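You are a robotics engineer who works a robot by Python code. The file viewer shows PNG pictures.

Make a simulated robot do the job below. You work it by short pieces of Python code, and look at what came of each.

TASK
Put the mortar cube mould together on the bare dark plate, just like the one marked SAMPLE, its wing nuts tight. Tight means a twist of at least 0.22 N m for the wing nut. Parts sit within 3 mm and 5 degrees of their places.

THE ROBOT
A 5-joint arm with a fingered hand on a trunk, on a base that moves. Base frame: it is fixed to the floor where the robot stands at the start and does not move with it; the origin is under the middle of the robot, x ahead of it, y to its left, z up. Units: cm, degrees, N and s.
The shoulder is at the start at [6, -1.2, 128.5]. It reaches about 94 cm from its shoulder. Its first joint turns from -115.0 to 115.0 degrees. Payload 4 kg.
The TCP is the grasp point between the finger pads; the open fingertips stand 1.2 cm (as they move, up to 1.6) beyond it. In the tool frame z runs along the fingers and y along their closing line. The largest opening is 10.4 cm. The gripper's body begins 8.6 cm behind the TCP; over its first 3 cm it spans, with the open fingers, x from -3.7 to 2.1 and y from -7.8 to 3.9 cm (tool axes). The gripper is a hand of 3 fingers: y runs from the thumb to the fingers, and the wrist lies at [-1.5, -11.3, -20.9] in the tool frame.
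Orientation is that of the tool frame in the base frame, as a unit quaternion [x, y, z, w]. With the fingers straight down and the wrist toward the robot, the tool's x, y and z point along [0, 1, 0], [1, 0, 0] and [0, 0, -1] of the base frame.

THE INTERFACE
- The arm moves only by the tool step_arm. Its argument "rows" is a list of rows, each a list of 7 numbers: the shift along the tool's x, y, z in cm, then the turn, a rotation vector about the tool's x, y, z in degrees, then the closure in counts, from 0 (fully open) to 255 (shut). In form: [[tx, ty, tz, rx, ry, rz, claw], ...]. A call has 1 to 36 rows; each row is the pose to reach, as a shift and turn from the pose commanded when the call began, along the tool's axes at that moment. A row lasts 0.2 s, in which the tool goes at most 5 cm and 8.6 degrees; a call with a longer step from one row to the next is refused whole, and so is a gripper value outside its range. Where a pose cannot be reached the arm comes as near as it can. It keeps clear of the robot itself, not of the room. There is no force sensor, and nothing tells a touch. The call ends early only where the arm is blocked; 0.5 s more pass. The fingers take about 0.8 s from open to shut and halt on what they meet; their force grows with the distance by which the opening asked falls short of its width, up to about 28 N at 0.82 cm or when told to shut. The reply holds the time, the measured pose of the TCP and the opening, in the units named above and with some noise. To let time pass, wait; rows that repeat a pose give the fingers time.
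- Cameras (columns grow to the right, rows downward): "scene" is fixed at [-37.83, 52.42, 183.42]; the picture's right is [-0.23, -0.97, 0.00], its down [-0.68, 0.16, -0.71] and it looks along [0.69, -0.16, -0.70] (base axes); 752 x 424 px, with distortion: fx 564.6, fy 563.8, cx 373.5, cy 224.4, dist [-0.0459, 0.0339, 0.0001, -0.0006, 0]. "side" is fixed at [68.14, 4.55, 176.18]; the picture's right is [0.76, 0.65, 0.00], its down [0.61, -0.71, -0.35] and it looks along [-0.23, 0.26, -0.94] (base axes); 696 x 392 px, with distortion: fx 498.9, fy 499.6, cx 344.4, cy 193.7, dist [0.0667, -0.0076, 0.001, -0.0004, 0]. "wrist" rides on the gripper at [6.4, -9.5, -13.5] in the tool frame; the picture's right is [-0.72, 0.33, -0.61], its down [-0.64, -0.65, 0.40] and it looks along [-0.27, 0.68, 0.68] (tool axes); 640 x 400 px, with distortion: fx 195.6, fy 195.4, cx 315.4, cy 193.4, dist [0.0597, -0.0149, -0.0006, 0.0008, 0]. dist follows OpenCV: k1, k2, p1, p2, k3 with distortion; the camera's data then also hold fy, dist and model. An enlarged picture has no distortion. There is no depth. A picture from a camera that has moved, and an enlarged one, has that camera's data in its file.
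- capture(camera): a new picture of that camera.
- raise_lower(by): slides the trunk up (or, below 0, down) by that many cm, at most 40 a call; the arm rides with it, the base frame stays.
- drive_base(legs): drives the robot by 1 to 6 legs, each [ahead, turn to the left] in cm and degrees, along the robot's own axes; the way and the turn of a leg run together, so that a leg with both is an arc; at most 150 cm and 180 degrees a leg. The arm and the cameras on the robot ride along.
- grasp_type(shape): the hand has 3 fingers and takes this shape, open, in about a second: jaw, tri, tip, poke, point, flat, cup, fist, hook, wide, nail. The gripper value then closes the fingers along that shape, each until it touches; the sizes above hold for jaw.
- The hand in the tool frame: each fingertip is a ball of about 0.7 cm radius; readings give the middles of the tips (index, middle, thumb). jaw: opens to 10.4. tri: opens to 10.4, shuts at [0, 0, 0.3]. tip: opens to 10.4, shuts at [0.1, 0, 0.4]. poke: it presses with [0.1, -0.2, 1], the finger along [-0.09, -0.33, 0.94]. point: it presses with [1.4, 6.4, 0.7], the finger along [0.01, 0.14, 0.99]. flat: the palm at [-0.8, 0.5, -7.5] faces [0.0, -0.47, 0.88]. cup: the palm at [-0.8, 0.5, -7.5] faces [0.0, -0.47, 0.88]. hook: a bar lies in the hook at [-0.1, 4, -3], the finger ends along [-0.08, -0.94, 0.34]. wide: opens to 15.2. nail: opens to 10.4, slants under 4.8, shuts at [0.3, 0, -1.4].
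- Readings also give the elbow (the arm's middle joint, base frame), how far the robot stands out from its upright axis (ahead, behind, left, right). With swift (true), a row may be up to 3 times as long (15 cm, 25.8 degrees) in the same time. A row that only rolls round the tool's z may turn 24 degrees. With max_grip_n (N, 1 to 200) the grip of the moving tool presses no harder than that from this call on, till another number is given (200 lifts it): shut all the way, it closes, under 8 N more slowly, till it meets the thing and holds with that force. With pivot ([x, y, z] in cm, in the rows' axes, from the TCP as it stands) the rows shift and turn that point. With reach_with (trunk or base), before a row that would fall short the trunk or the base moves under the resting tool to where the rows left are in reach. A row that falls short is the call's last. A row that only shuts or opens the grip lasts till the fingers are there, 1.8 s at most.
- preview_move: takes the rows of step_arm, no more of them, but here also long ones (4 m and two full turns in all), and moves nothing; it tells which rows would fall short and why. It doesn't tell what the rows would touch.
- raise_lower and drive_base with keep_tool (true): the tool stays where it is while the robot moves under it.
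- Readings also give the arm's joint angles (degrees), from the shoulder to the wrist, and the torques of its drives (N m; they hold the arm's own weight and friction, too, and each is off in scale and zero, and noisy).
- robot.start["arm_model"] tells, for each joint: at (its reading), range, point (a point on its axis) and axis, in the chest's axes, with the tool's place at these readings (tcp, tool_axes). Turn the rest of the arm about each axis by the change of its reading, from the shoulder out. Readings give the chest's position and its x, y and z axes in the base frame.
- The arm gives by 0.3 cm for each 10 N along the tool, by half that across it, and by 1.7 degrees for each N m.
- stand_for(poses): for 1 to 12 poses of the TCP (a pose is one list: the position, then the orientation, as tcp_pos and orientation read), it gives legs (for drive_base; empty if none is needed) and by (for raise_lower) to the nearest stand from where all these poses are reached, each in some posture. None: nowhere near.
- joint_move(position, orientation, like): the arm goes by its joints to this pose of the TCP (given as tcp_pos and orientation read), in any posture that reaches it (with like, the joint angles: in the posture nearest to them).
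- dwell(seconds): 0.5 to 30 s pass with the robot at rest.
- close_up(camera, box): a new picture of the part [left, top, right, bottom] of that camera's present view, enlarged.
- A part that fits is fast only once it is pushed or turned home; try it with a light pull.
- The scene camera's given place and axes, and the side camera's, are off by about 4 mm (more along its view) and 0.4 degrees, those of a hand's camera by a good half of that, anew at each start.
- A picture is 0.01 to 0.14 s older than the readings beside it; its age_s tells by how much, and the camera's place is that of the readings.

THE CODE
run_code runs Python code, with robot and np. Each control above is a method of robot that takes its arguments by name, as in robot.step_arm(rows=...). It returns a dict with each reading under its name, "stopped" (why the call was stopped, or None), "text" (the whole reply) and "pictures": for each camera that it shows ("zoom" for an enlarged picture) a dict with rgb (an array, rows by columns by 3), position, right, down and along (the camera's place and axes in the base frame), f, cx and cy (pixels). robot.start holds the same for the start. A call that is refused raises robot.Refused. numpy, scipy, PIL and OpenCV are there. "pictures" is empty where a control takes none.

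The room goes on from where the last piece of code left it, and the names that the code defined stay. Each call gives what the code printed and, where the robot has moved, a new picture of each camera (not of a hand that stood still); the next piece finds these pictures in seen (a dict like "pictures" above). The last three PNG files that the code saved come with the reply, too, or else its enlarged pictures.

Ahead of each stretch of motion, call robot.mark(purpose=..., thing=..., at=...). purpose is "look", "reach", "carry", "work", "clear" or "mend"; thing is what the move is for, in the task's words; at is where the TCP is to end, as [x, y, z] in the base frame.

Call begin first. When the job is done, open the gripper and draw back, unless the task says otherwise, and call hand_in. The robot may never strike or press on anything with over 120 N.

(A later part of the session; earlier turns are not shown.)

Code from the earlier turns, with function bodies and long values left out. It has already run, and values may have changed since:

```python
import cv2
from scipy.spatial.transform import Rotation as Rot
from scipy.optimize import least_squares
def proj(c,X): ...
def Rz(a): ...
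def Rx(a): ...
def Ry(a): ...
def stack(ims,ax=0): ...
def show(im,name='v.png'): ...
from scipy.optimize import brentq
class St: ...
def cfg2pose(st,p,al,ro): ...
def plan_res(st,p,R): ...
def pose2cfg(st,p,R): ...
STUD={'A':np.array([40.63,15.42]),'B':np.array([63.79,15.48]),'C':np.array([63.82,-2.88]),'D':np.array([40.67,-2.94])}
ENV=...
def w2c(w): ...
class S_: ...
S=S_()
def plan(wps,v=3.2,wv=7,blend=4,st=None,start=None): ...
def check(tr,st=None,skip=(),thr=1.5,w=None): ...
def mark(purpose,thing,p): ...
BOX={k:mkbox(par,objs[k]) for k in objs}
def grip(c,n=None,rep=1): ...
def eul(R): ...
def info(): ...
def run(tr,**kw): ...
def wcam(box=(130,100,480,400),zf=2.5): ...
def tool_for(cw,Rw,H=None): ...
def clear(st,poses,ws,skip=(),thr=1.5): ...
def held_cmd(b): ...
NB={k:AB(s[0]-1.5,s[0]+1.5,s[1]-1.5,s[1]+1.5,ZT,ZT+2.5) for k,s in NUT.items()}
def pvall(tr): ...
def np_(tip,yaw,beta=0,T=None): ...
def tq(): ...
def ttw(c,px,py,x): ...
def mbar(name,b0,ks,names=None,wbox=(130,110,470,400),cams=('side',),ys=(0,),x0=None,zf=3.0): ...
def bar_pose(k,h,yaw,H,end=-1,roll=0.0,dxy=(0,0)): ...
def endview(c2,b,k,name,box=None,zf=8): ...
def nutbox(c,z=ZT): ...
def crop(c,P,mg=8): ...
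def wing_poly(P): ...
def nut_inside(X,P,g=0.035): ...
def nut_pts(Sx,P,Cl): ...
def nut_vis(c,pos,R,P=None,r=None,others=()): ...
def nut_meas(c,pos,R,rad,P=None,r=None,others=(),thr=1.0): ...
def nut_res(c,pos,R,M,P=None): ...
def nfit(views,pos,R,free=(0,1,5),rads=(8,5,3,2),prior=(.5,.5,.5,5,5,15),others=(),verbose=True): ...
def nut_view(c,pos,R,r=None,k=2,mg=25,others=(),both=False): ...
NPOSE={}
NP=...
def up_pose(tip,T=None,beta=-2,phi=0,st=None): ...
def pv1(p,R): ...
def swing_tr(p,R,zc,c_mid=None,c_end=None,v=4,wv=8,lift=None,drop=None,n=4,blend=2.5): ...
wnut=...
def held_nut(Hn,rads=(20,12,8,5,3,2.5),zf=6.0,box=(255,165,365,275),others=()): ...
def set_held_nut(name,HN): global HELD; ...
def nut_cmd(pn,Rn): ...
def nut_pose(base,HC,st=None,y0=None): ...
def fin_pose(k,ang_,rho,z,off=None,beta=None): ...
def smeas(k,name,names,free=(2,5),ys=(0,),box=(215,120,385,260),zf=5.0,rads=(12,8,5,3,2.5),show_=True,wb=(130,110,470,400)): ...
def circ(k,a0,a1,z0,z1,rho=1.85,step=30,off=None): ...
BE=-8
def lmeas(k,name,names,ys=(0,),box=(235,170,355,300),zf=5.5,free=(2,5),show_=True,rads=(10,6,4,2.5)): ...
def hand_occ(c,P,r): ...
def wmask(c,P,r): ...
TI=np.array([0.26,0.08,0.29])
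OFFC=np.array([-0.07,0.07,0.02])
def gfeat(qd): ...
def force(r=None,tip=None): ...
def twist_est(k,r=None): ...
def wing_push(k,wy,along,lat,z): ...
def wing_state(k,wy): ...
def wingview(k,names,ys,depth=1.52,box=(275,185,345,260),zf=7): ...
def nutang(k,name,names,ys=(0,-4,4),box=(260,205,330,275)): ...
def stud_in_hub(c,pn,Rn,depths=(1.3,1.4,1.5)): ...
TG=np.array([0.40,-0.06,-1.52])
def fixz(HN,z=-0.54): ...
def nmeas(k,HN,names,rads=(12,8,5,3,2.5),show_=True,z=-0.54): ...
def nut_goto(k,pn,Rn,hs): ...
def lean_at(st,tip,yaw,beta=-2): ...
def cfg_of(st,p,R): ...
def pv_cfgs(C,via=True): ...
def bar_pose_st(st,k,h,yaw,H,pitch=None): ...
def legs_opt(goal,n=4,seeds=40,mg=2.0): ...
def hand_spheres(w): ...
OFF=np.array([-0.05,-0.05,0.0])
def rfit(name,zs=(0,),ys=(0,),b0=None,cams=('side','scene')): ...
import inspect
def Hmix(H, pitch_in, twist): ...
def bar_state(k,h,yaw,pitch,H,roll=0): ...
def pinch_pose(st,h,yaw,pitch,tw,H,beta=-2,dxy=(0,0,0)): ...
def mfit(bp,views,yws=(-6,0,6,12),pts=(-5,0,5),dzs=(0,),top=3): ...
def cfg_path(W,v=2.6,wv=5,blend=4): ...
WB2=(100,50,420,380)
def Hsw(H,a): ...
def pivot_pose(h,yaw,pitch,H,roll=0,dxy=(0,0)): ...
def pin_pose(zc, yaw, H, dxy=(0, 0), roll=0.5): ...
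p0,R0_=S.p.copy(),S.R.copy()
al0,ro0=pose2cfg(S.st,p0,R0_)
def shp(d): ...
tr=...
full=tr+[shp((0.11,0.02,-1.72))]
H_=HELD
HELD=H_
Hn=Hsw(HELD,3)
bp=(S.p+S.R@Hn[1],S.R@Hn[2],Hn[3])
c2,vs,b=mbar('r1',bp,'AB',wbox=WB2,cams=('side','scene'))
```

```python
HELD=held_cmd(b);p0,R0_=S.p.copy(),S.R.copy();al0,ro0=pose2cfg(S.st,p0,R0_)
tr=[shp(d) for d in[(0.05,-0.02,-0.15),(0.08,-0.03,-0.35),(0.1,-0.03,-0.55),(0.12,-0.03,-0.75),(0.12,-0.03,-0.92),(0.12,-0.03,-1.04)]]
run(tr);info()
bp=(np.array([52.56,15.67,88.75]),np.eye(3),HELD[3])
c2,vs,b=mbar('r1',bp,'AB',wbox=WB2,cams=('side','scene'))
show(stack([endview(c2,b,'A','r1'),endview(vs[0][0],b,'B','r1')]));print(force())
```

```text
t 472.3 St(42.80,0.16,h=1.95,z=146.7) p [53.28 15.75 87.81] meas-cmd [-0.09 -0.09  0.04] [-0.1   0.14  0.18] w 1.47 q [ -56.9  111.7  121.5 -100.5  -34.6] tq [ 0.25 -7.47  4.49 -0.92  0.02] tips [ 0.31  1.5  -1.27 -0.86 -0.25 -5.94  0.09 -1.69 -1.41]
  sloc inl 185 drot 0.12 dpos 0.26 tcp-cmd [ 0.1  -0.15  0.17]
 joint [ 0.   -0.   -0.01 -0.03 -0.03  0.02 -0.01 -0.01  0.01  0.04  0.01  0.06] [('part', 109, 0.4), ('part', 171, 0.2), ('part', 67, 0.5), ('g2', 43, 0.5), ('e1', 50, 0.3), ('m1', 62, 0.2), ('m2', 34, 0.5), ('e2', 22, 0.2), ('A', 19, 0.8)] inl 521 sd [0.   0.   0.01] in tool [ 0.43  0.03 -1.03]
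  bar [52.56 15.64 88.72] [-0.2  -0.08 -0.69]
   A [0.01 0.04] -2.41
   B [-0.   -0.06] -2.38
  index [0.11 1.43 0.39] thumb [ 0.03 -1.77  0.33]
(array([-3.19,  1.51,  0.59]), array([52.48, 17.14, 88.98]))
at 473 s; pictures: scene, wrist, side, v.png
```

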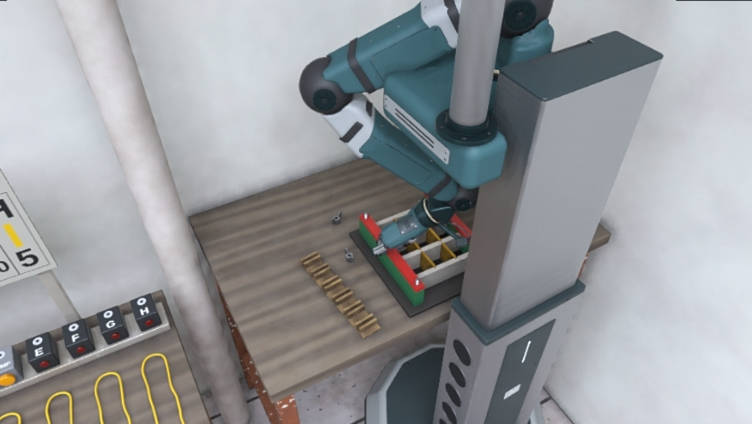

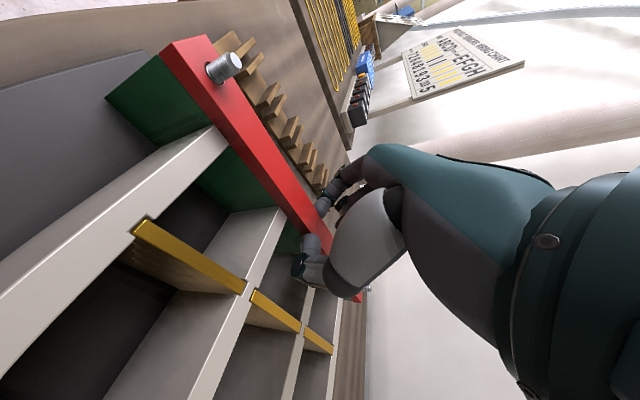

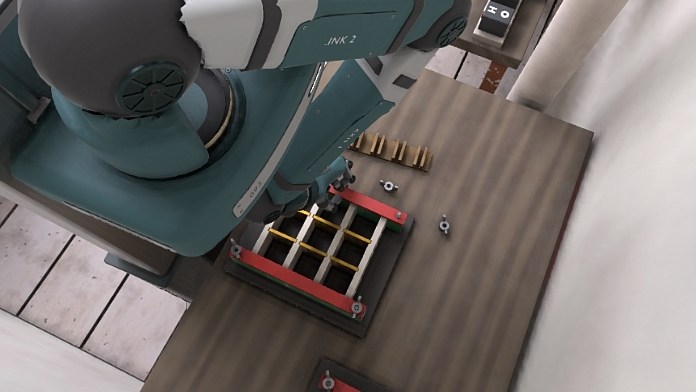

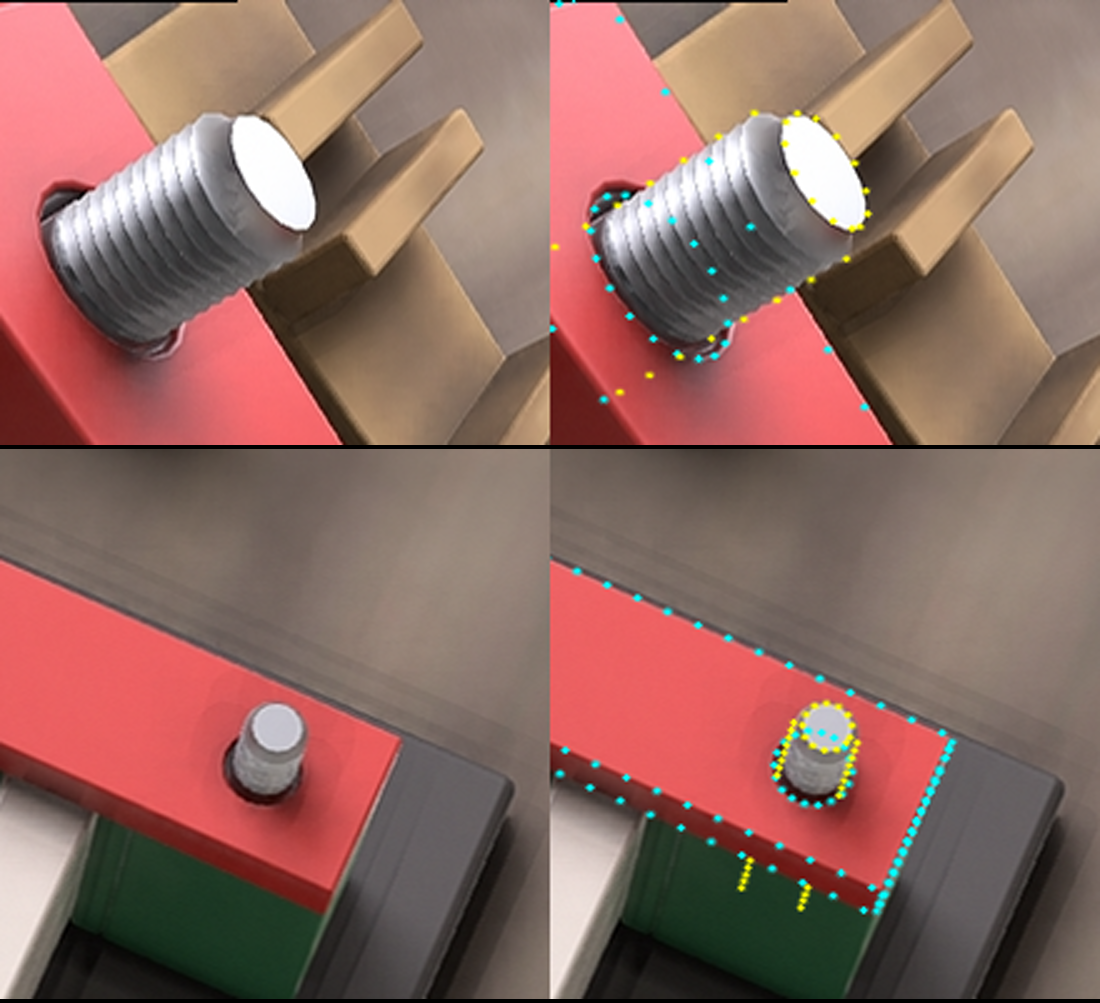

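```python
B_r1=(np.array([52.56,15.65,88.72]),Rz(-0.1),HELD[3])
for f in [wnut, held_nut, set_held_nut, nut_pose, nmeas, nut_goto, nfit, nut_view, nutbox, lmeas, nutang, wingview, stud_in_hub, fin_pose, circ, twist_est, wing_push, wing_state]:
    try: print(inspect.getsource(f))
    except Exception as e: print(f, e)
print({k:(v[0],eul(v[1])) for k,v in NPOSE.items()}, NB.keys(), OFF, OFFC, TG, TI, BE)
```

```text
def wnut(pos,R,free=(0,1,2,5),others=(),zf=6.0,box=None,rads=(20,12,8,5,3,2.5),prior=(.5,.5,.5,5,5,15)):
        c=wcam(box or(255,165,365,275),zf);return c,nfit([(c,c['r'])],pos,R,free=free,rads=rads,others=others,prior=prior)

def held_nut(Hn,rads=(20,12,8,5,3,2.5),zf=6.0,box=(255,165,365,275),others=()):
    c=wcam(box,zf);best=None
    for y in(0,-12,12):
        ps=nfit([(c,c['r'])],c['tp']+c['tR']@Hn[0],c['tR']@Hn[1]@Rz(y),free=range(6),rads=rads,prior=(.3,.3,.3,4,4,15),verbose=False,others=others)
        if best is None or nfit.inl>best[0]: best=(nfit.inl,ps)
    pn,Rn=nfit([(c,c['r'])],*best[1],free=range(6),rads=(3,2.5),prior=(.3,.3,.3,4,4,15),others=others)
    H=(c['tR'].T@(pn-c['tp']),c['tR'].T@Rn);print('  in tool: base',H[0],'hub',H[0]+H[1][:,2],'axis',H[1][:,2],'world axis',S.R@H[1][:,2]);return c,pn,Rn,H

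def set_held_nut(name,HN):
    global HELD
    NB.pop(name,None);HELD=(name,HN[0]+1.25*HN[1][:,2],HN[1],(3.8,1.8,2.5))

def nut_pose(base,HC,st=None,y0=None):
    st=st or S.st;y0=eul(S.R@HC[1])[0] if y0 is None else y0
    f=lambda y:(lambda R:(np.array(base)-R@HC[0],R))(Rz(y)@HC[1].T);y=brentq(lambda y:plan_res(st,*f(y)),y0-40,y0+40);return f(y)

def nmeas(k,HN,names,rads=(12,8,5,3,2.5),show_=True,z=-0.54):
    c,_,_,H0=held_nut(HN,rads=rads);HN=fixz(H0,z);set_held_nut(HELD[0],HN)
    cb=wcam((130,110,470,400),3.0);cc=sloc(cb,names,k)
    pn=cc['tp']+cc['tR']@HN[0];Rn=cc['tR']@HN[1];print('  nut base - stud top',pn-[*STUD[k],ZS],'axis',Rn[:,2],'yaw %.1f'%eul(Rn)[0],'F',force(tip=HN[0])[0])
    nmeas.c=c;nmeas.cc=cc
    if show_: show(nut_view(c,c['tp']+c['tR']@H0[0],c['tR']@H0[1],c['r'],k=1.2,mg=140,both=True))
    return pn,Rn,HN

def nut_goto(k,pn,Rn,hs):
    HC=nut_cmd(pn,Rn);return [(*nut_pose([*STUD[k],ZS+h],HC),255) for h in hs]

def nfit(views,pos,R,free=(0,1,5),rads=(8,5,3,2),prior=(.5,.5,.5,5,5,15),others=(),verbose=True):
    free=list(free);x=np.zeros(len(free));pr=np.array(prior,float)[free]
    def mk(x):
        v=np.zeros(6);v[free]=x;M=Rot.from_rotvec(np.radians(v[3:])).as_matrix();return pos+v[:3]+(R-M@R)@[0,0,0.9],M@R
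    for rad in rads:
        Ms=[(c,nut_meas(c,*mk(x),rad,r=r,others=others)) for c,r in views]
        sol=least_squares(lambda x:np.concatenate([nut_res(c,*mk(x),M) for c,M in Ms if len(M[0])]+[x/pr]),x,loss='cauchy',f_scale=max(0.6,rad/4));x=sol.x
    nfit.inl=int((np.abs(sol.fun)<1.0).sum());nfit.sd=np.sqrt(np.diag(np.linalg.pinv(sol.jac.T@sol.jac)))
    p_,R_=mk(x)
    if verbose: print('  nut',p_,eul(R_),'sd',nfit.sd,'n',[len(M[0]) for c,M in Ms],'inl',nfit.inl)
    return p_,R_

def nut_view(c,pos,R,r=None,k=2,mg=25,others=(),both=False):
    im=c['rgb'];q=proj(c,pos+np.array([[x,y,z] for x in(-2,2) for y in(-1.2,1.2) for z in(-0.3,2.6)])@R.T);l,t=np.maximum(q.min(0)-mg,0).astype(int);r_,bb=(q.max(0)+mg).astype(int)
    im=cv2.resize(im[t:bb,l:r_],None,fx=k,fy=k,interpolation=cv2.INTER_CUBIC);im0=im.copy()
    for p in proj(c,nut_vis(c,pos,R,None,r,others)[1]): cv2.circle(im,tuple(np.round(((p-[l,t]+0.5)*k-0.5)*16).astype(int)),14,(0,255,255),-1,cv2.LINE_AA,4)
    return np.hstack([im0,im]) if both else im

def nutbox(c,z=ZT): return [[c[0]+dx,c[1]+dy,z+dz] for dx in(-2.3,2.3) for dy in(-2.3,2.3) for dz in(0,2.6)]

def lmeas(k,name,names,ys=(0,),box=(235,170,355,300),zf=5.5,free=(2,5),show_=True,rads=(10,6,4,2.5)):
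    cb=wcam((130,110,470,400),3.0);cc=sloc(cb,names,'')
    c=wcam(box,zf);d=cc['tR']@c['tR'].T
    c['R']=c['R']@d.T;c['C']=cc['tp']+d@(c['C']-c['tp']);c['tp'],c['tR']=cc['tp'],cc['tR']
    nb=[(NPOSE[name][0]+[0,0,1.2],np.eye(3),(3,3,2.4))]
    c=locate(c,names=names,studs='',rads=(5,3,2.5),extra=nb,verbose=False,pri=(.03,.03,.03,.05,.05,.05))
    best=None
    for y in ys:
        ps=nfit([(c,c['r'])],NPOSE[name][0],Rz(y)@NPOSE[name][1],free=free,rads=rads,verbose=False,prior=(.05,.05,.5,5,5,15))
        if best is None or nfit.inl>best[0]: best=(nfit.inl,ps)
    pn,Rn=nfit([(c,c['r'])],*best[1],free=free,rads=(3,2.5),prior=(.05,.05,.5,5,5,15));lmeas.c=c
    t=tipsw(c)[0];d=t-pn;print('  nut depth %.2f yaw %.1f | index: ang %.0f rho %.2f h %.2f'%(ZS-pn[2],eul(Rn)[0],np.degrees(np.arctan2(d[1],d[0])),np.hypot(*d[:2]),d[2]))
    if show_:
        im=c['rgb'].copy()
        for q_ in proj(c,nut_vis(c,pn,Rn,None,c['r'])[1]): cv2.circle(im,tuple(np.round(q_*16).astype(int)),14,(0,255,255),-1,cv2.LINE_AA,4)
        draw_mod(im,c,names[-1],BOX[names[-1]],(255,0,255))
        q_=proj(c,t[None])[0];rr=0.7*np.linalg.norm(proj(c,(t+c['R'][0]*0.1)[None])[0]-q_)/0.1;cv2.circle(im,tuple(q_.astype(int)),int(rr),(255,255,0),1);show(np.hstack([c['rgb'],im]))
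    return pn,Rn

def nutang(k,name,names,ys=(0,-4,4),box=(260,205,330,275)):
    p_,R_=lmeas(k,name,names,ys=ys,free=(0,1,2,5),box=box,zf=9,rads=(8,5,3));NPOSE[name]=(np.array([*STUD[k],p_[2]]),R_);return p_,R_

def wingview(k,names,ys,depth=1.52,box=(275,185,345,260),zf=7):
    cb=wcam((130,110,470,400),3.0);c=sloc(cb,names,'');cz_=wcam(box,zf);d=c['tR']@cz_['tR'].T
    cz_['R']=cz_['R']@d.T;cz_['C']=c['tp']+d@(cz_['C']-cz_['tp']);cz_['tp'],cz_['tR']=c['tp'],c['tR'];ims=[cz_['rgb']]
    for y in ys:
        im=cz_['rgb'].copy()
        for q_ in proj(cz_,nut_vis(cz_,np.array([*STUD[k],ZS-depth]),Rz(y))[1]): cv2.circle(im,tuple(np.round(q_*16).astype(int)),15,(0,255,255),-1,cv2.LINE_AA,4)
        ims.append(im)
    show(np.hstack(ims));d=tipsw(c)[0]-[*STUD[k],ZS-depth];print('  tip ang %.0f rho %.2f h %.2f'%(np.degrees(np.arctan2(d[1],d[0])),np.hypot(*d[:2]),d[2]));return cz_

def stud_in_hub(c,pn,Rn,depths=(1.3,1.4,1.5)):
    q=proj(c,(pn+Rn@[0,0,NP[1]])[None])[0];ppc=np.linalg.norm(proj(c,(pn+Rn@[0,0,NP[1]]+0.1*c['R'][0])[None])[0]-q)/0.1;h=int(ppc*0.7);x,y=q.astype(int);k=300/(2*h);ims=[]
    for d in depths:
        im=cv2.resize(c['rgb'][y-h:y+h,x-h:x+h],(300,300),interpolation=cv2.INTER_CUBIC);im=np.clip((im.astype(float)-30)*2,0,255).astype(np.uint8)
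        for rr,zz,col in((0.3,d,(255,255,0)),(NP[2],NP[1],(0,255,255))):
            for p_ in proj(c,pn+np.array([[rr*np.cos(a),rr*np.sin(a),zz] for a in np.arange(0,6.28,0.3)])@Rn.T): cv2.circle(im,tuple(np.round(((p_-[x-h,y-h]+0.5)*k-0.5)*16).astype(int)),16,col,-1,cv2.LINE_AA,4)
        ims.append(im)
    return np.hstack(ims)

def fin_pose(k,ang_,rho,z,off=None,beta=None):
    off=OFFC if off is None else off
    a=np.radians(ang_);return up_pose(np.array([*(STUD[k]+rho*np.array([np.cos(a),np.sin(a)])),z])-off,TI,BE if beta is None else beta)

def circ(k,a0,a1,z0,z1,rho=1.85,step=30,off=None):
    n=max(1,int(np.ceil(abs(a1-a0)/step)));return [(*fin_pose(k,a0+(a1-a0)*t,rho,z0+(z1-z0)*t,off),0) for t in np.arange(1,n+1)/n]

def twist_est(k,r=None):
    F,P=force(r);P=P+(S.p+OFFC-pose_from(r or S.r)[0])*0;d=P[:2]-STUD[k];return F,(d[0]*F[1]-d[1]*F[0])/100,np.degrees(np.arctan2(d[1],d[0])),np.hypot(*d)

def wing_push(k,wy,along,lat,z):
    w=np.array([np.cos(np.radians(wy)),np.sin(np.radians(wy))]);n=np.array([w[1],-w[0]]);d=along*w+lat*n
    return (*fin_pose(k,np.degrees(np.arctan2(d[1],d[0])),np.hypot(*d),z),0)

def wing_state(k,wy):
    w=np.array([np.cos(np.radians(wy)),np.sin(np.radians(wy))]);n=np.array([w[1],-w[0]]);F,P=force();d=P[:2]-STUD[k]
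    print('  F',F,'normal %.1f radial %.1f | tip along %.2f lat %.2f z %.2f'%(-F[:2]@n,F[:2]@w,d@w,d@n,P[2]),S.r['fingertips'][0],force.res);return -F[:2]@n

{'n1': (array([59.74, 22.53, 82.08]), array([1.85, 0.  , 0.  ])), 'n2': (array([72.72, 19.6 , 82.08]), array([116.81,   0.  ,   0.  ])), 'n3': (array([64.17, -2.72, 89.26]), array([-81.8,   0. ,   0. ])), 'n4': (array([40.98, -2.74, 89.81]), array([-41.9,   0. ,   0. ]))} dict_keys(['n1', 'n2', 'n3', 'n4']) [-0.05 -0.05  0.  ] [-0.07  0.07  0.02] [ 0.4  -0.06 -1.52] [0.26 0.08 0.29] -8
at 473 s; pictures: none, as the robot has not moved
```

```python
BOX['r1']=B_r1;Hsave=HELD;HELD=None
print({k:(v[0].round(1),np.round(v[2],1)) for k,v in {**ENV,**BOX}.items() if k in('plate','rack','g2','r1','studB','studA')})
for n in('n1','n2'):
    for be,ph in[(-2,0),(-6,0),(3,0),(-2,-6),(-2,6)]:
        pg,Rg=up_pose(NPOSE[n][0]+[0,0,1.0]-OFF,beta=be,phi=ph)
        print(n,be,ph,'close az %.0f'%up_pose.y,clear(S.st,[(pg+[0,0,z],Rg) for z in(0,1,2,3,4,6,8)],[3.0]*7,skip=(n,'table'),thr=2.0))
print(S.r.get('shape'))
```

```text
{'rack': (array([51.6, 29.5, 83.1]), array([27. ,  5.4,  1.8])), 'studA': (array([41. , 15.6, 87. ]), array([0.8, 0.8, 7.4])), 'studB': (array([64.1, 15.7, 87. ]), array([0.8, 0.8, 7.4])), 'plate': (array([52.6,  6.4, 82.7]), array([28.9, 24.9,  1. ])), 'g2': (array([52.6, 15.7, 85.7]), array([26. ,  2.2,  4.9])), 'r1': (array([52.6, 15.6, 88.7]), array([26. ,  2.2,  0.9]))}
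n1 -2 0 close az 49 {'rack': (1.3, 0, 8), 'plate': (-0.67, 0, 25), 'g2': (-0.01, 0, 30), 'm2': (1.91, 0, 30), 'r1': (-0.16, 0, 31)}
n1 -6 0 close az 49 {'rack': (1.56, 0, 6), 'plate': (-0.93, 0, 25), 'g2': (-0.32, 0, 30), 'm2': (1.41, 0, 31), 'r1': (-0.67, 0, 31)}
n1 3 0 close az 49 {'rack': (0.91, 0, 8), 'plate': (-0.29, 0, 25), 'g2': (0.46, 0, 30), 'r1': (0.41, 0, 30)}
n1 -2 -6 close az 41 {'rack': (1.96, 0, 8), 'plate': (-0.43, 0, 25), 'g2': (0.02, 0, 30), 'm2': (1.82, 0, 31), 'r1': (-0.28, 0, 31)}
n1 -2 6 close az 57 {'rack': (0.77, 0, 6), 'plate': (-0.69, 0, 25), 'g2': (-0.09, 0, 30), 'm2': (1.86, 0, 30), 'r1': (-0.15, 0, 31)}
n2 -2 0 close az 30 {'studB': (1.5, 0, 37), 'plate': (0.89, 0, 25), 'g2': (1.4, 0, 30), 'r1': (1.12, 0, 31)}
n2 -6 0 close az 30 {'studB': (0.74, 0, 37), 'plate': (0.83, 0, 25), 'g2': (1.01, 0, 31), 'r1': (0.61, 0, 31)}
n2 3 0 close az 30 {'plate': (1.06, 0, 25), 'g2': (1.89, 0, 30), 'r1': (1.79, 0, 31)}
n2 -2 -6 close az 22 {'studB': (1.24, 0, 37), 'plate': (0.62, 0, 25), 'g2': (1.23, 0, 30), 'r1': (0.98, 0, 31)}
n2 -2 6 close az 38 {'studB': (1.55, 0, 37), 'plate': (1.23, 0, 25), 'g2': (1.51, 0, 30), 'r1': (1.14, 0, 31)}
nail
at 473 s; pictures: none, as the robot has not moved
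```

```python
print(NP, {k:v for k,v in NB.items() if k=='n1'})
for u in(16,20,24):
    st=St(u,-0.3,0,146.7)
    for be,ph in[(-2,0),(1,0),(1,3)]:
        pg,Rg=up_pose(NPOSE['n1'][0]+[0,0,1.0]-OFF,beta=be,phi=ph,st=st)
        print(u,be,ph,'close az %.0f'%up_pose.y,clear(st,[(pg+[0,0,z],Rg) for z in(0,1,2,3,4,6,8)],[3.0]*7,skip=('n1','table'),thr=2.0))
pg,Rg=up_pose(NPOSE['n2'][0]+[0,0,1.0]-OFF)
c0=cfg_of(S.st,S.p,S.R);print(c0,cfg_of(S.st,pg,Rg),pg)
cw=w2c(3.3)
up=[(S.p,S.R,cw),(S.p,S.R,cw),(S.p+[0,0,0.5],S.R,cw)]
a0,r0=pose2cfg(S.st,S.p,S.R);a1,r1=pose2cfg(S.st,pg,Rg)
Wp=[(S.p+[0.2,0,2.0],a0,r0,cw),(np.array([56.5,17.0,92.0]),a0-2,r0+7,cw),(np.array([64,19.5,92.5]),(a0+a1)/2,(r0+r1)/2-3,w2c(3.0)),(pg+[0,0,8.5],a1,r1,w2c(3.0)),(pg+[0,0,3.5],a1,r1,w2c(3.0)),(pg+[0,0,0.5],a1,r1,w2c(3.0))]
tr=plan(Wp,v=3.6,wv=7,blend=2.5,start=[*(S.p+[0,0,0.5]),a0,r0,cw])
check(up+tr,skip=('n2',),thr=1.5);print(pvall(up+tr))
for p,R,c in tr: print(p.round(1),cfg_of(S.st,p,R).round(0))
```

```text
[0.9  1.54 0.42 0.19 0.33 1.9  0.95 1.87 2.48 1.29 0.83] {'n1': (array([59.75, 22.5 , 83.33]), array([[1., 0., 0.],
       [0., 1., 0.],
       [0., 0., 1.]]), (np.float64(3.0), np.float64(3.0), np.float64(2.5)))}
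16 -2 0 close az 25 {'plate': (0.52, 0, 25), 'g2': (1.53, 0, 30), 'r1': (1.28, 0, 31)}
16 1 0 close az 25 {'plate': (0.61, 0, 25), 'g2': (1.69, 0, 30), 'r1': (1.53, 0, 31)}
16 1 3 close az 30 {'plate': (0.37, 0, 25), 'g2': (1.64, 0, 30), 'r1': (1.55, 0, 31)}
20 -2 0 close az 28 {'plate': (0.38, 0, 25), 'g2': (1.37, 0, 30), 'r1': (1.13, 0, 31)}
20 1 0 close az 28 {'plate': (0.47, 0, 25), 'g2': (1.54, 0, 30), 'r1': (1.38, 0, 31)}
20 1 3 close az 32 {'plate': (0.25, 0, 25), 'g2': (1.49, 0, 30), 'r1': (1.41, 0, 31)}
24 -2 0 close az 30 {'plate': (0.22, 0, 25), 'g2': (1.18, 0, 30), 'r1': (0.95, 0, 31)}
24 1 0 close az 30 {'plate': (0.32, 0, 25), 'g2': (1.37, 0, 30), 'r1': (1.22, 0, 31)}
24 1 3 close az 34 {'rack': (1.96, 0, 8), 'plate': (0.11, 0, 25), 'g2': (1.32, 0, 30), 'r1': (1.25, 0, 31)}
[ 56.49   3.94 -40.27  47.53 -34.77] [ 28.02  23.74 -44.66  39.    -0.01] [73.07 19.36 81.56]
16 rows q [ -56.   88.  100. -102.  -35.] [-28. 112. 129. -60.  -0.] OK {'g2': (0.65, 0, 22), 'm1': (1.01, 1, 25), 'd2': (0.82, 1, 25), 'r1': (0.4, 1, 22), 'studB': (1.45, 10, 25), 'table': (0.63, 15, 22), 'plate': (1.05, 15, 25)}
every row is in reach
[53.4 15.8 89.2] [ 56.   4. -39.  48. -35.]
[54.6 16.2 90.6] [ 53.   5. -37.  47. -32.]
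[56.4 16.9 91.7] [ 50.   7. -36.  46. -28.]
[59.  17.8 92.2] [ 46.  10. -35.  45. -25.]
[62.3 18.9 92.4] [ 42.  13. -35.  44. -22.]
[64.9 19.4 92.2] [ 39.  16. -35.  43. -18.]
[66.9 19.5 91.7] [ 36.  18. -35.  42. -14.]
[68.9 19.4 91.2] [ 33.  20. -35.  41.  -9.]
[70.9 19.4 90.6] [ 30.  22. -36.  40.  -5.]
[72.9 19.4 89. ] [ 28.  24. -37.  39.  -0.]
[73.1 19.4 85.5] [ 28.  24. -41.  39.  -0.]
[73.1 19.4 82.9] [ 28.  24. -43.  39.  -0.]
[73.1 19.4 82.1] [ 28.  24. -44.  39.  -0.]
at 473 s; pictures: scene, wrist, side
```

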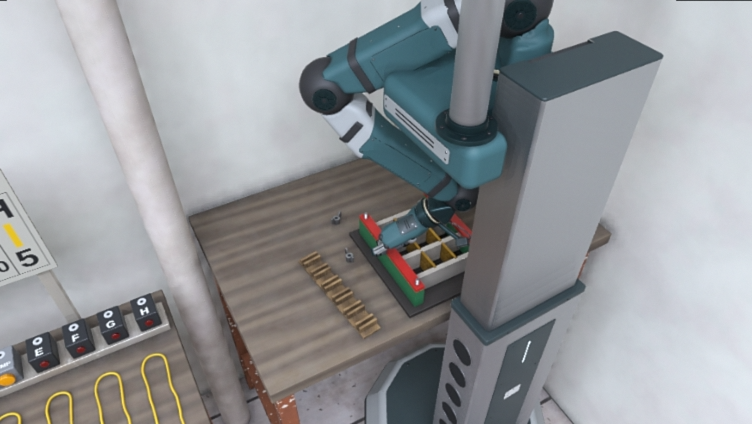

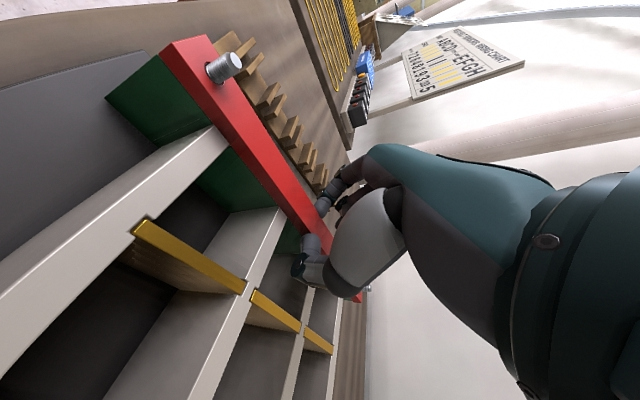

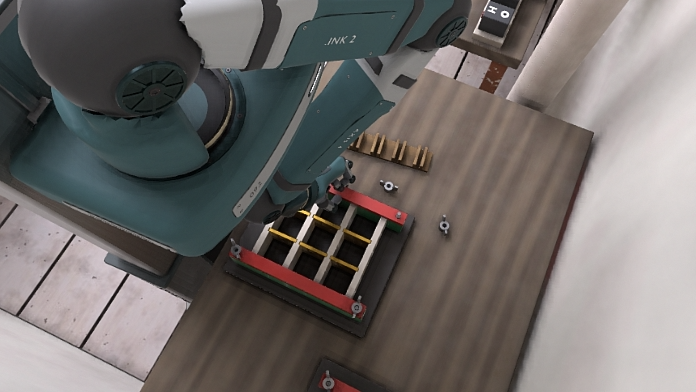

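```python
mark('clear','red bar',S.p+[0,0,2]);grip(w2c(3.2))
print(S.r['grip_width'],S.r['fingertips'])
mark('reach','wing nut',pg)
tr=[(S.p+[0,0,0.5],S.R,S.c)]+tr
run(tr);info()
c,(pn,Rn)=wnut(*NPOSE['n2'],free=(0,1,2,5),prior=(.3,.3,.1,5,5,15))
h=c['tR'].T@(pn+[0,0,1.0]-c['tp']);print('hub in tool',h,'shift',S.R@(h-TG))
show(nut_view(c,pn,Rn,c['r'],k=1.2,mg=140,both=True))
vs,bb=rfit('r1',b0=BOX['r1'])
```

```text
3.31 [[0.16, 2.39, -1.41], [-0.8, -0.4, -4.71], [0.17, -2.44, -1.5]]
t 477.6 St(42.79,0.16,h=1.95,z=146.7) p [73.07 19.36 82.06] meas-cmd [-0.01 -0.02  0.04] [ 0.12 -0.   -0.03] w 3.06 q [-28.1 100.3 100.5 -59.7   0.1] tq [ -0.4  -10.14   1.59  -0.17   0.08] tips [ 0.18  2.25 -1.46 -0.88 -0.36 -4.8   0.25 -2.33 -1.46]
  nut [72.66 19.77 82.07] [116.03   0.     0.  ] sd [0.03 0.   0.03 0.3 ] n [72] inl 67
hub in tool [ 0.6  -0.03 -0.91] shift [-0.06  0.2  -0.61]
  rfit 298 [52.57 15.64 88.73] [-0.2  -0.01 -1.39]
at 478 s; pictures: scene, wrist, side, v.png
```

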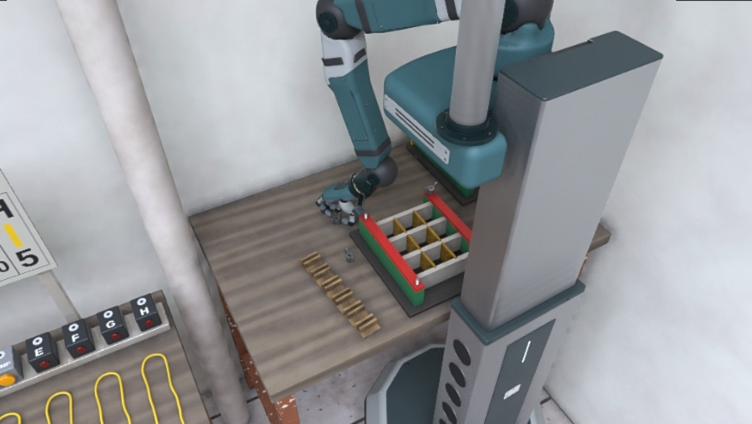

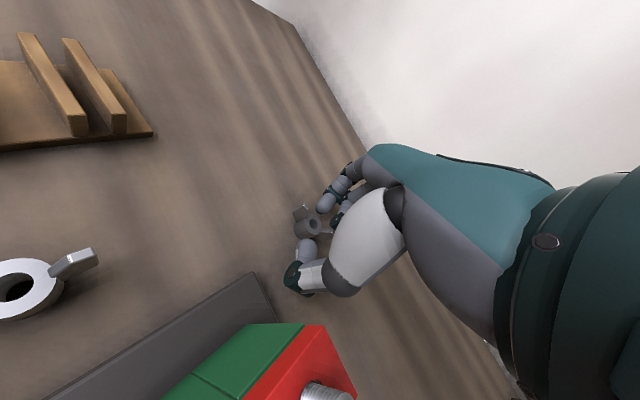

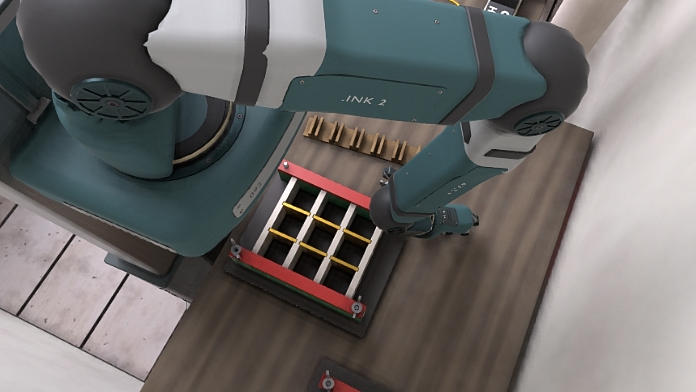

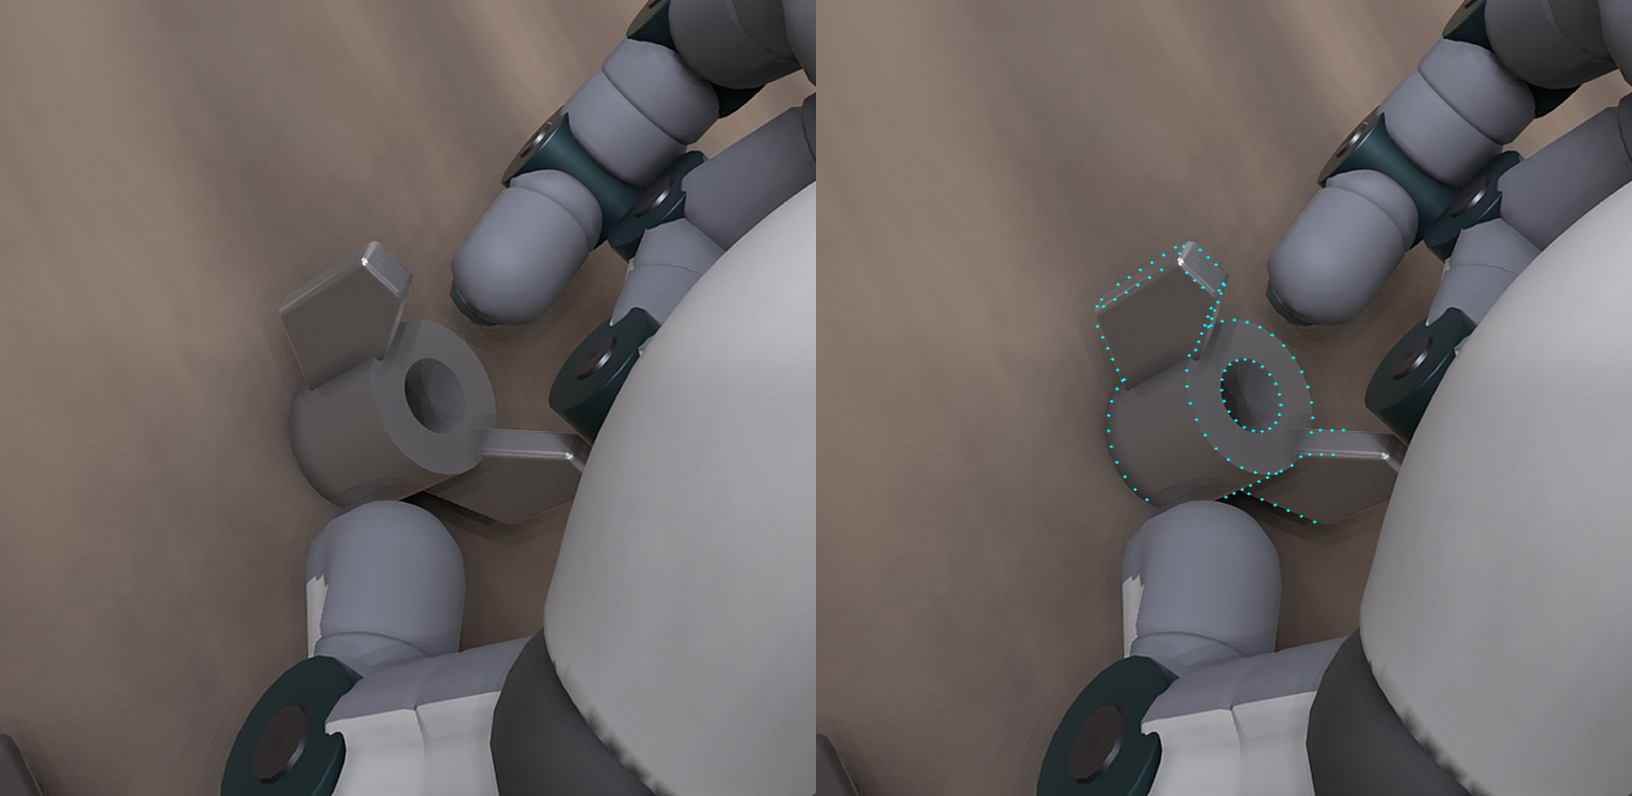

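```python
p1=S.p+S.R@(h-TG);al0,ro0=pose2cfg(S.st,S.p,S.R);R1=cfg2pose(S.st,p1,al0,ro0)[0]
run([(S.p+(p1-S.p)*[0.8,0.8,0.6],R1,S.c),(p1,R1,S.c)])
grip(255,10);info()
HN=(np.array([0.42,-0.02,-0.55]),S.R.T@Rz(116))
c,pn,Rn,HN=held_nut(HN);set_held_nut('n2',HN);print(pn,eul(Rn))
show(nut_view(c,pn,Rn,c['r'],k=1.2,mg=140,both=True))
```

```text
t 480.2 St(42.78,0.15,h=1.95,z=146.7) p [73.01 19.55 81.45] meas-cmd [-0.03 -0.17  0.04] [0.02 0.06 0.16] w 1.01 q [-28.4 101.4  99.  -59.3   0. ] tq [ -0.25 -11.2    1.34  -0.58   0.08] tips [ 0.31  1.24 -1.32 -0.97 -0.36 -5.15  0.3  -1.47 -1.52]
  nut [73.83 19.7  81.06] [93.05 -3.48 -7.34] sd [0.04 0.01 0.05 0.48 0.87 0.56] n [24] inl 27
  in tool: base [-0.19  0.9   0.53] hub [-0.18  0.8  -0.47] axis [ 0.   -0.11 -0.99] world axis [-0.13 -0.07  0.99]
[73.83 19.7  81.06] [93.05 -3.48 -7.34]
at 480 s; pictures: scene, wrist, side, v.png
```

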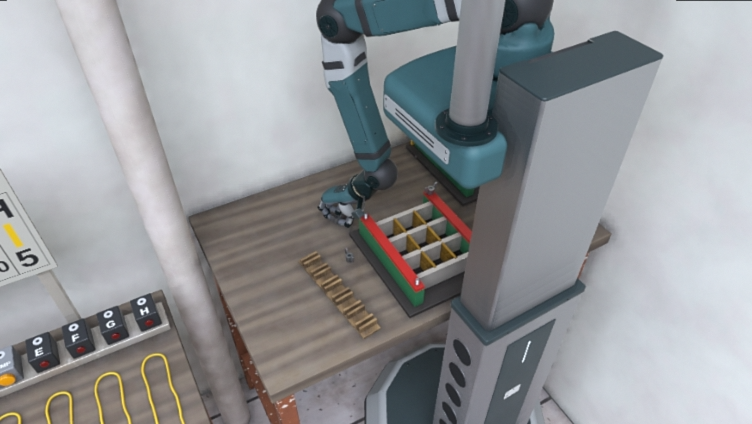

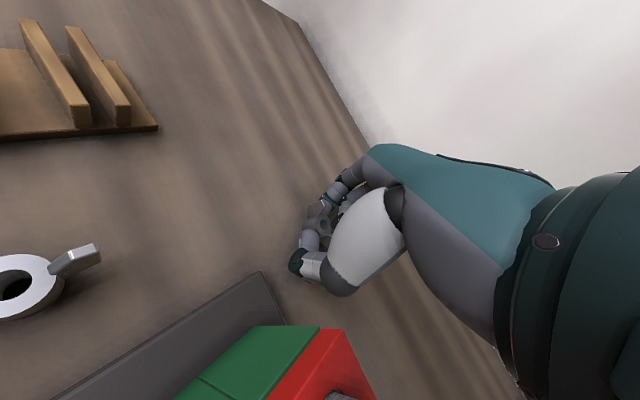

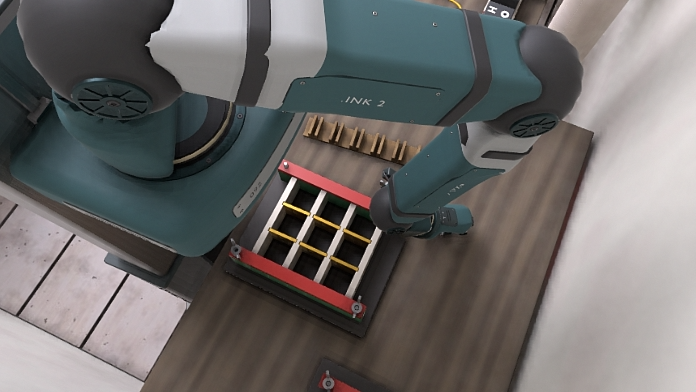

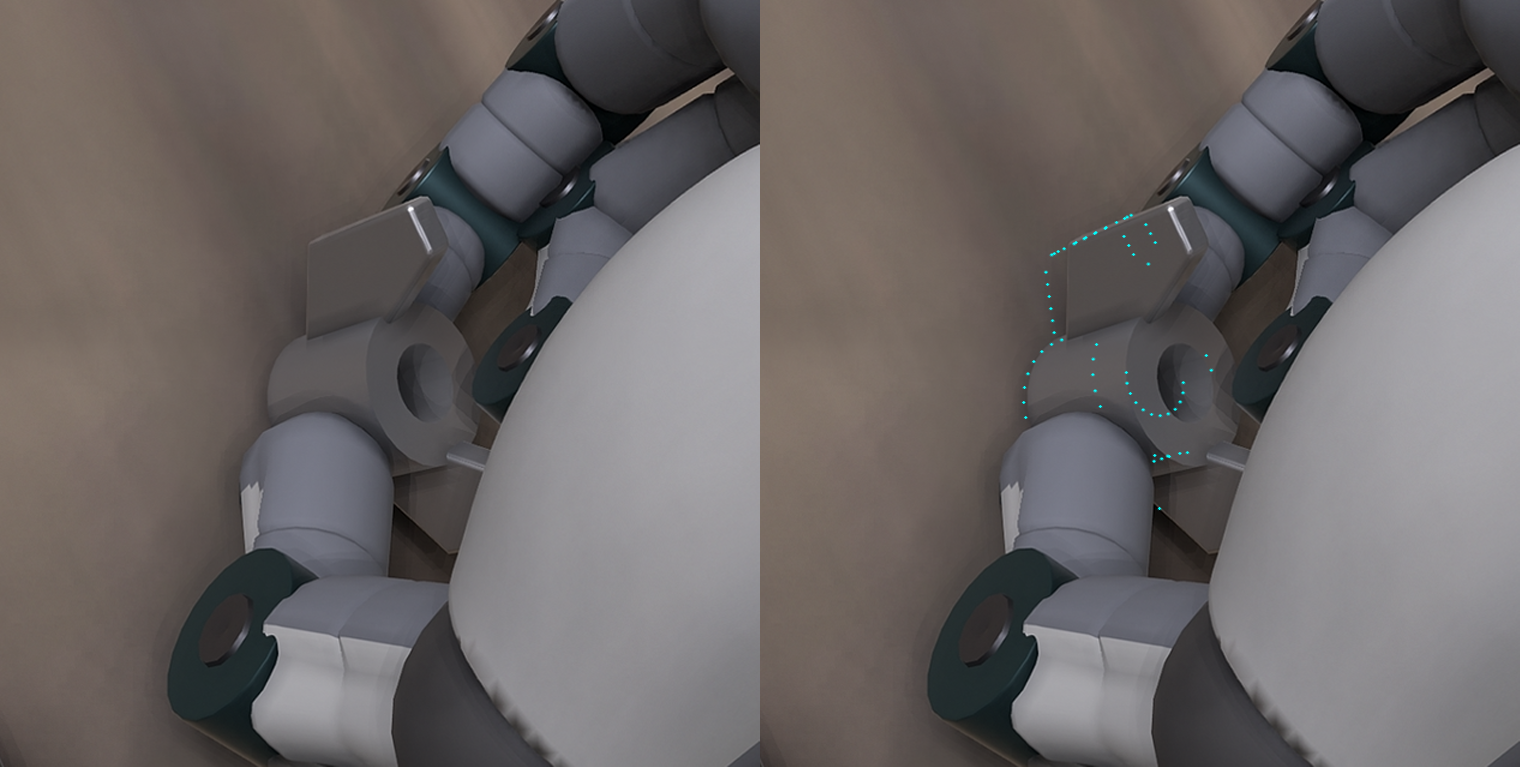

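```python
def held_nut2(yaws,c=None,p0=(0.42,-0.02,-0.55),tilts=(-12,0,12),top=4):
    c=c or wcam((255,165,365,275),6.0);res=[]
    for y in yaws:
        for tx in tilts:
            for dz in(0,-0.2):
                Rt=Rx(tx)@S.R.T@Rz(y);pt=np.array(p0)+[0,0,dz]+(S.R.T@[0,0,1.0])-Rt[:,2]
                try: ps=nfit([(c,c['r'])],c['tp']+c['tR']@pt,c['tR']@Rt,free=range(6),rads=(14,10,6,4,2.5),prior=(.2,.2,.2,6,6,15),verbose=False)
                except Exception: continue
                res.append((nfit.inl,ps))
    res.sort(key=lambda x:-x[0])
    for n,(pn,Rn) in res[:top]: print(n,pn,eul(Rn),'base in tool',c['tR'].T@(pn-c['tp']),'axis',c['tR'].T@Rn[:,2])
    pn,Rn=res[0][1];return c,pn,Rn,(c['tR'].T@(pn-c['tp']),c['tR'].T@Rn)
c,pn,Rn,HN=held_nut2((100,110,120),c)
show(nut_view(c,pn,Rn,c['r'],k=1.2,mg=140,both=True))
```

```text
26 [73.06 19.68 82.03] [ 91.68  -6.12 -14.8 ] base in tool [ 0.19  0.27 -0.46] axis [ 0.03 -0.24 -0.97]
25 [72.35 19.54 82.6 ] [121.6   -0.33  12.33] base in tool [ 0.43 -0.4  -1.06] axis [-0.    0.25 -0.97]
24 [72.54 19.56 82.52] [102.74   3.19  -2.52] base in tool [ 0.35 -0.23 -0.97] axis [ 0.07  0.01 -1.  ]
23 [72.56 19.71 82.74] [ 92.32  -4.36 -18.93] base in tool [ 0.46 -0.13 -1.19] axis [ 0.09 -0.29 -0.95]
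at 480 s; pictures: v.png
```

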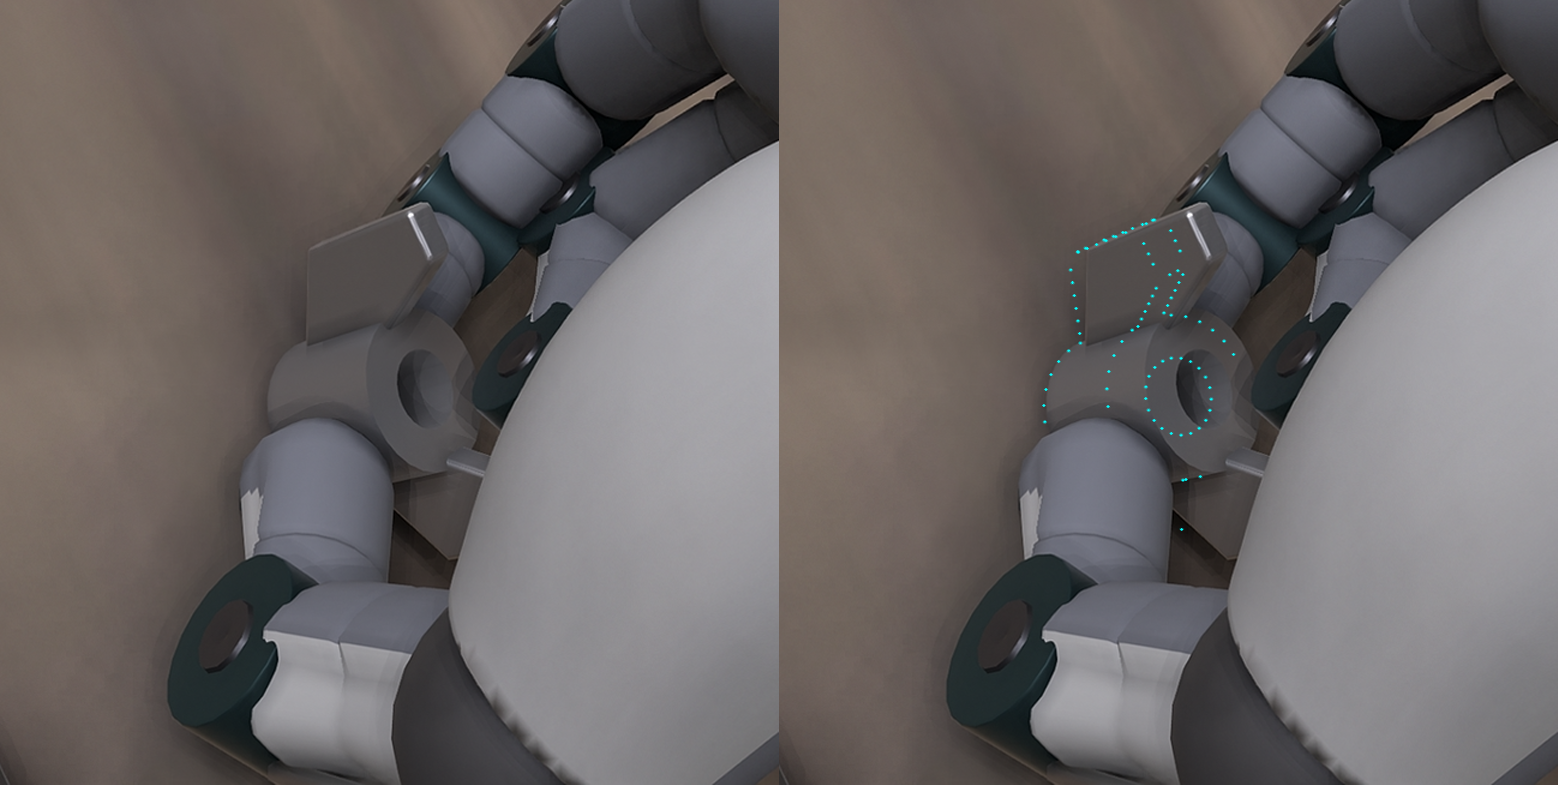

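```python
q=proj(c,(c['tp']+c['tR']@[0.4,0,-1.6])[None])[0];print(q,c['rgb'].shape)
x0,y0_=int(q[0])-200,int(q[1])-220
im=c['rgb'][y0_:y0_+440,x0:x0+400].astype(float);im=np.clip((im-45)*2.6,0,255).astype(np.uint8);im=cv2.resize(im,None,fx=2.5,fy=2.5,interpolation=cv2.INTER_CUBIC)
show(im);print(x0,y0_)
```

```text
[526.38 396.34] (726, 971, 3)
326 176
at 480 s; pictures: v.png
```

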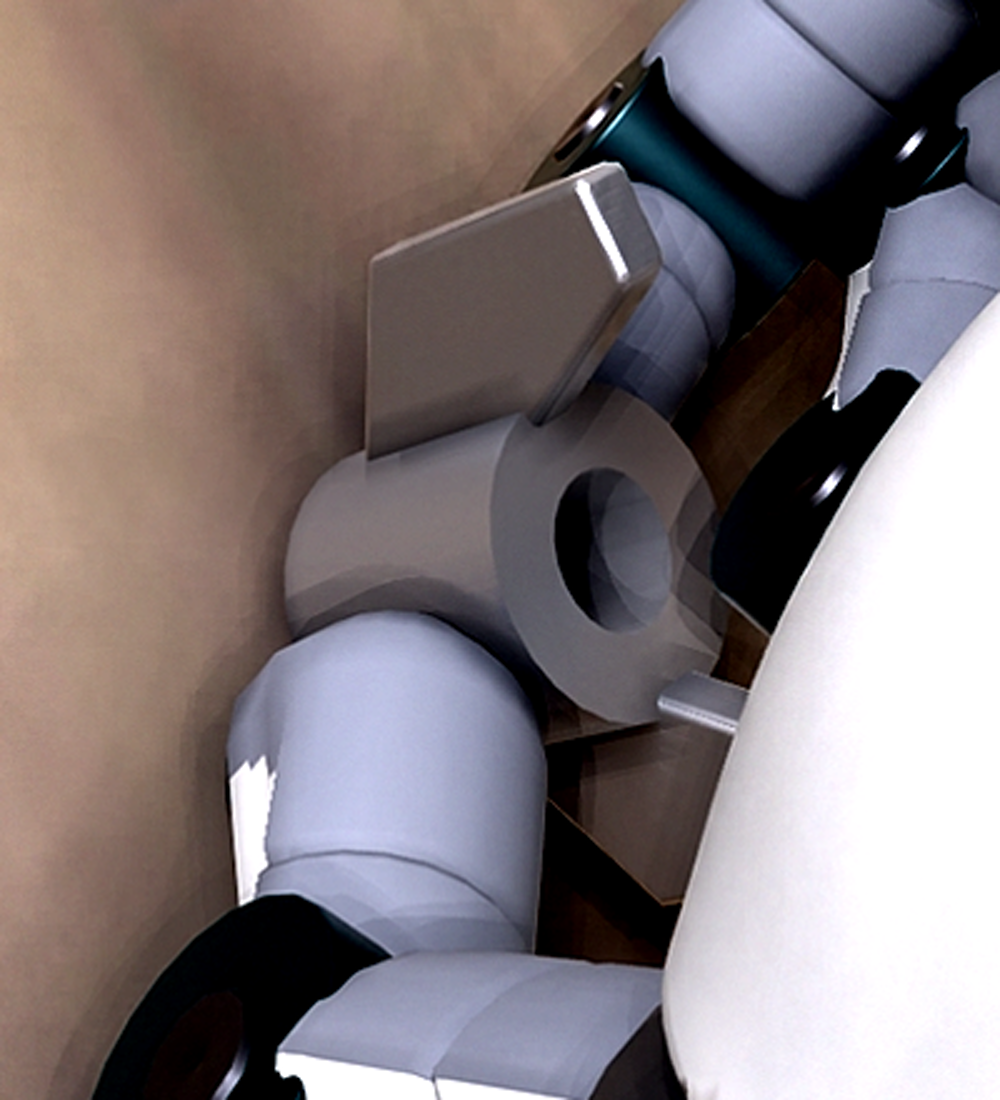

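```python
X=np.array([[1.9,.19,.95],[.88,.19,.33],[1.87,.19,2.48],[1.29,.19,2.48],[.83,.19,1.54],[0,0,1.54],[-.83,.19,1.54],[-1.9,.19,.95]])
U=(np.array([[371,260],[367,458],[580,180],[624,280],[530,422],[612,550],[657,705],[665,905]])+0.5)/2.5-0.5+[x0,y0_]
pb=c['tp']+c['tR']@[0.42,-0.02,-0.55]
mkp=lambda x:(pb+x[:3],Rot.from_rotvec(x[3:]).as_matrix()@Rz(110))
sol=least_squares(lambda x:np.concatenate([(proj(c,mkp(x)[0]+X@mkp(x)[1].T)-U).ravel(),x[:3]/0.3]),np.zeros(6));print(sol.fun.round(1))
pn,Rn=mkp(sol.x);print(pn,eul(Rn),'base in tool',c['tR'].T@(pn-c['tp']),'axis',c['tR'].T@Rn[:,2],'world',Rn[:,2])
pn,Rn=nfit([(c,c['r'])],pn,Rn,free=range(6),rads=(4,3,2.5),prior=(.2,.2,.2,4,4,15));print('base in tool',c['tR'].T@(pn-c['tp']),'axis',c['tR'].T@Rn[:,2],'world',Rn[:,2])
show(nut_view(c,pn,Rn,c['r'],k=1.2,mg=140,both=True))
```

```text
[-0.8  0.   0.7  1.3 -0.9  0.1  0.5  2.1 -0.2 -2.8  1.1 -1.6  1.3 -0.1 -1.7  1.   0.5 -0.2  0.3]
[72.83 19.66 82.2 ] [92.52 -7.56  1.75] base in tool [ 0.29  0.06 -0.64] axis [-0.13 -0.   -0.99] world [ 0.04 -0.13  0.99]
  nut [72.7  19.68 82.34] [93.14 -8.28  0.04] sd [0.03 0.01 0.03 0.35 0.38 0.51] n [53] inl 55
base in tool [ 0.37 -0.03 -0.79] axis [-0.13 -0.03 -0.99] world [ 0.01 -0.14  0.99]
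at 480 s; pictures: v.png
```

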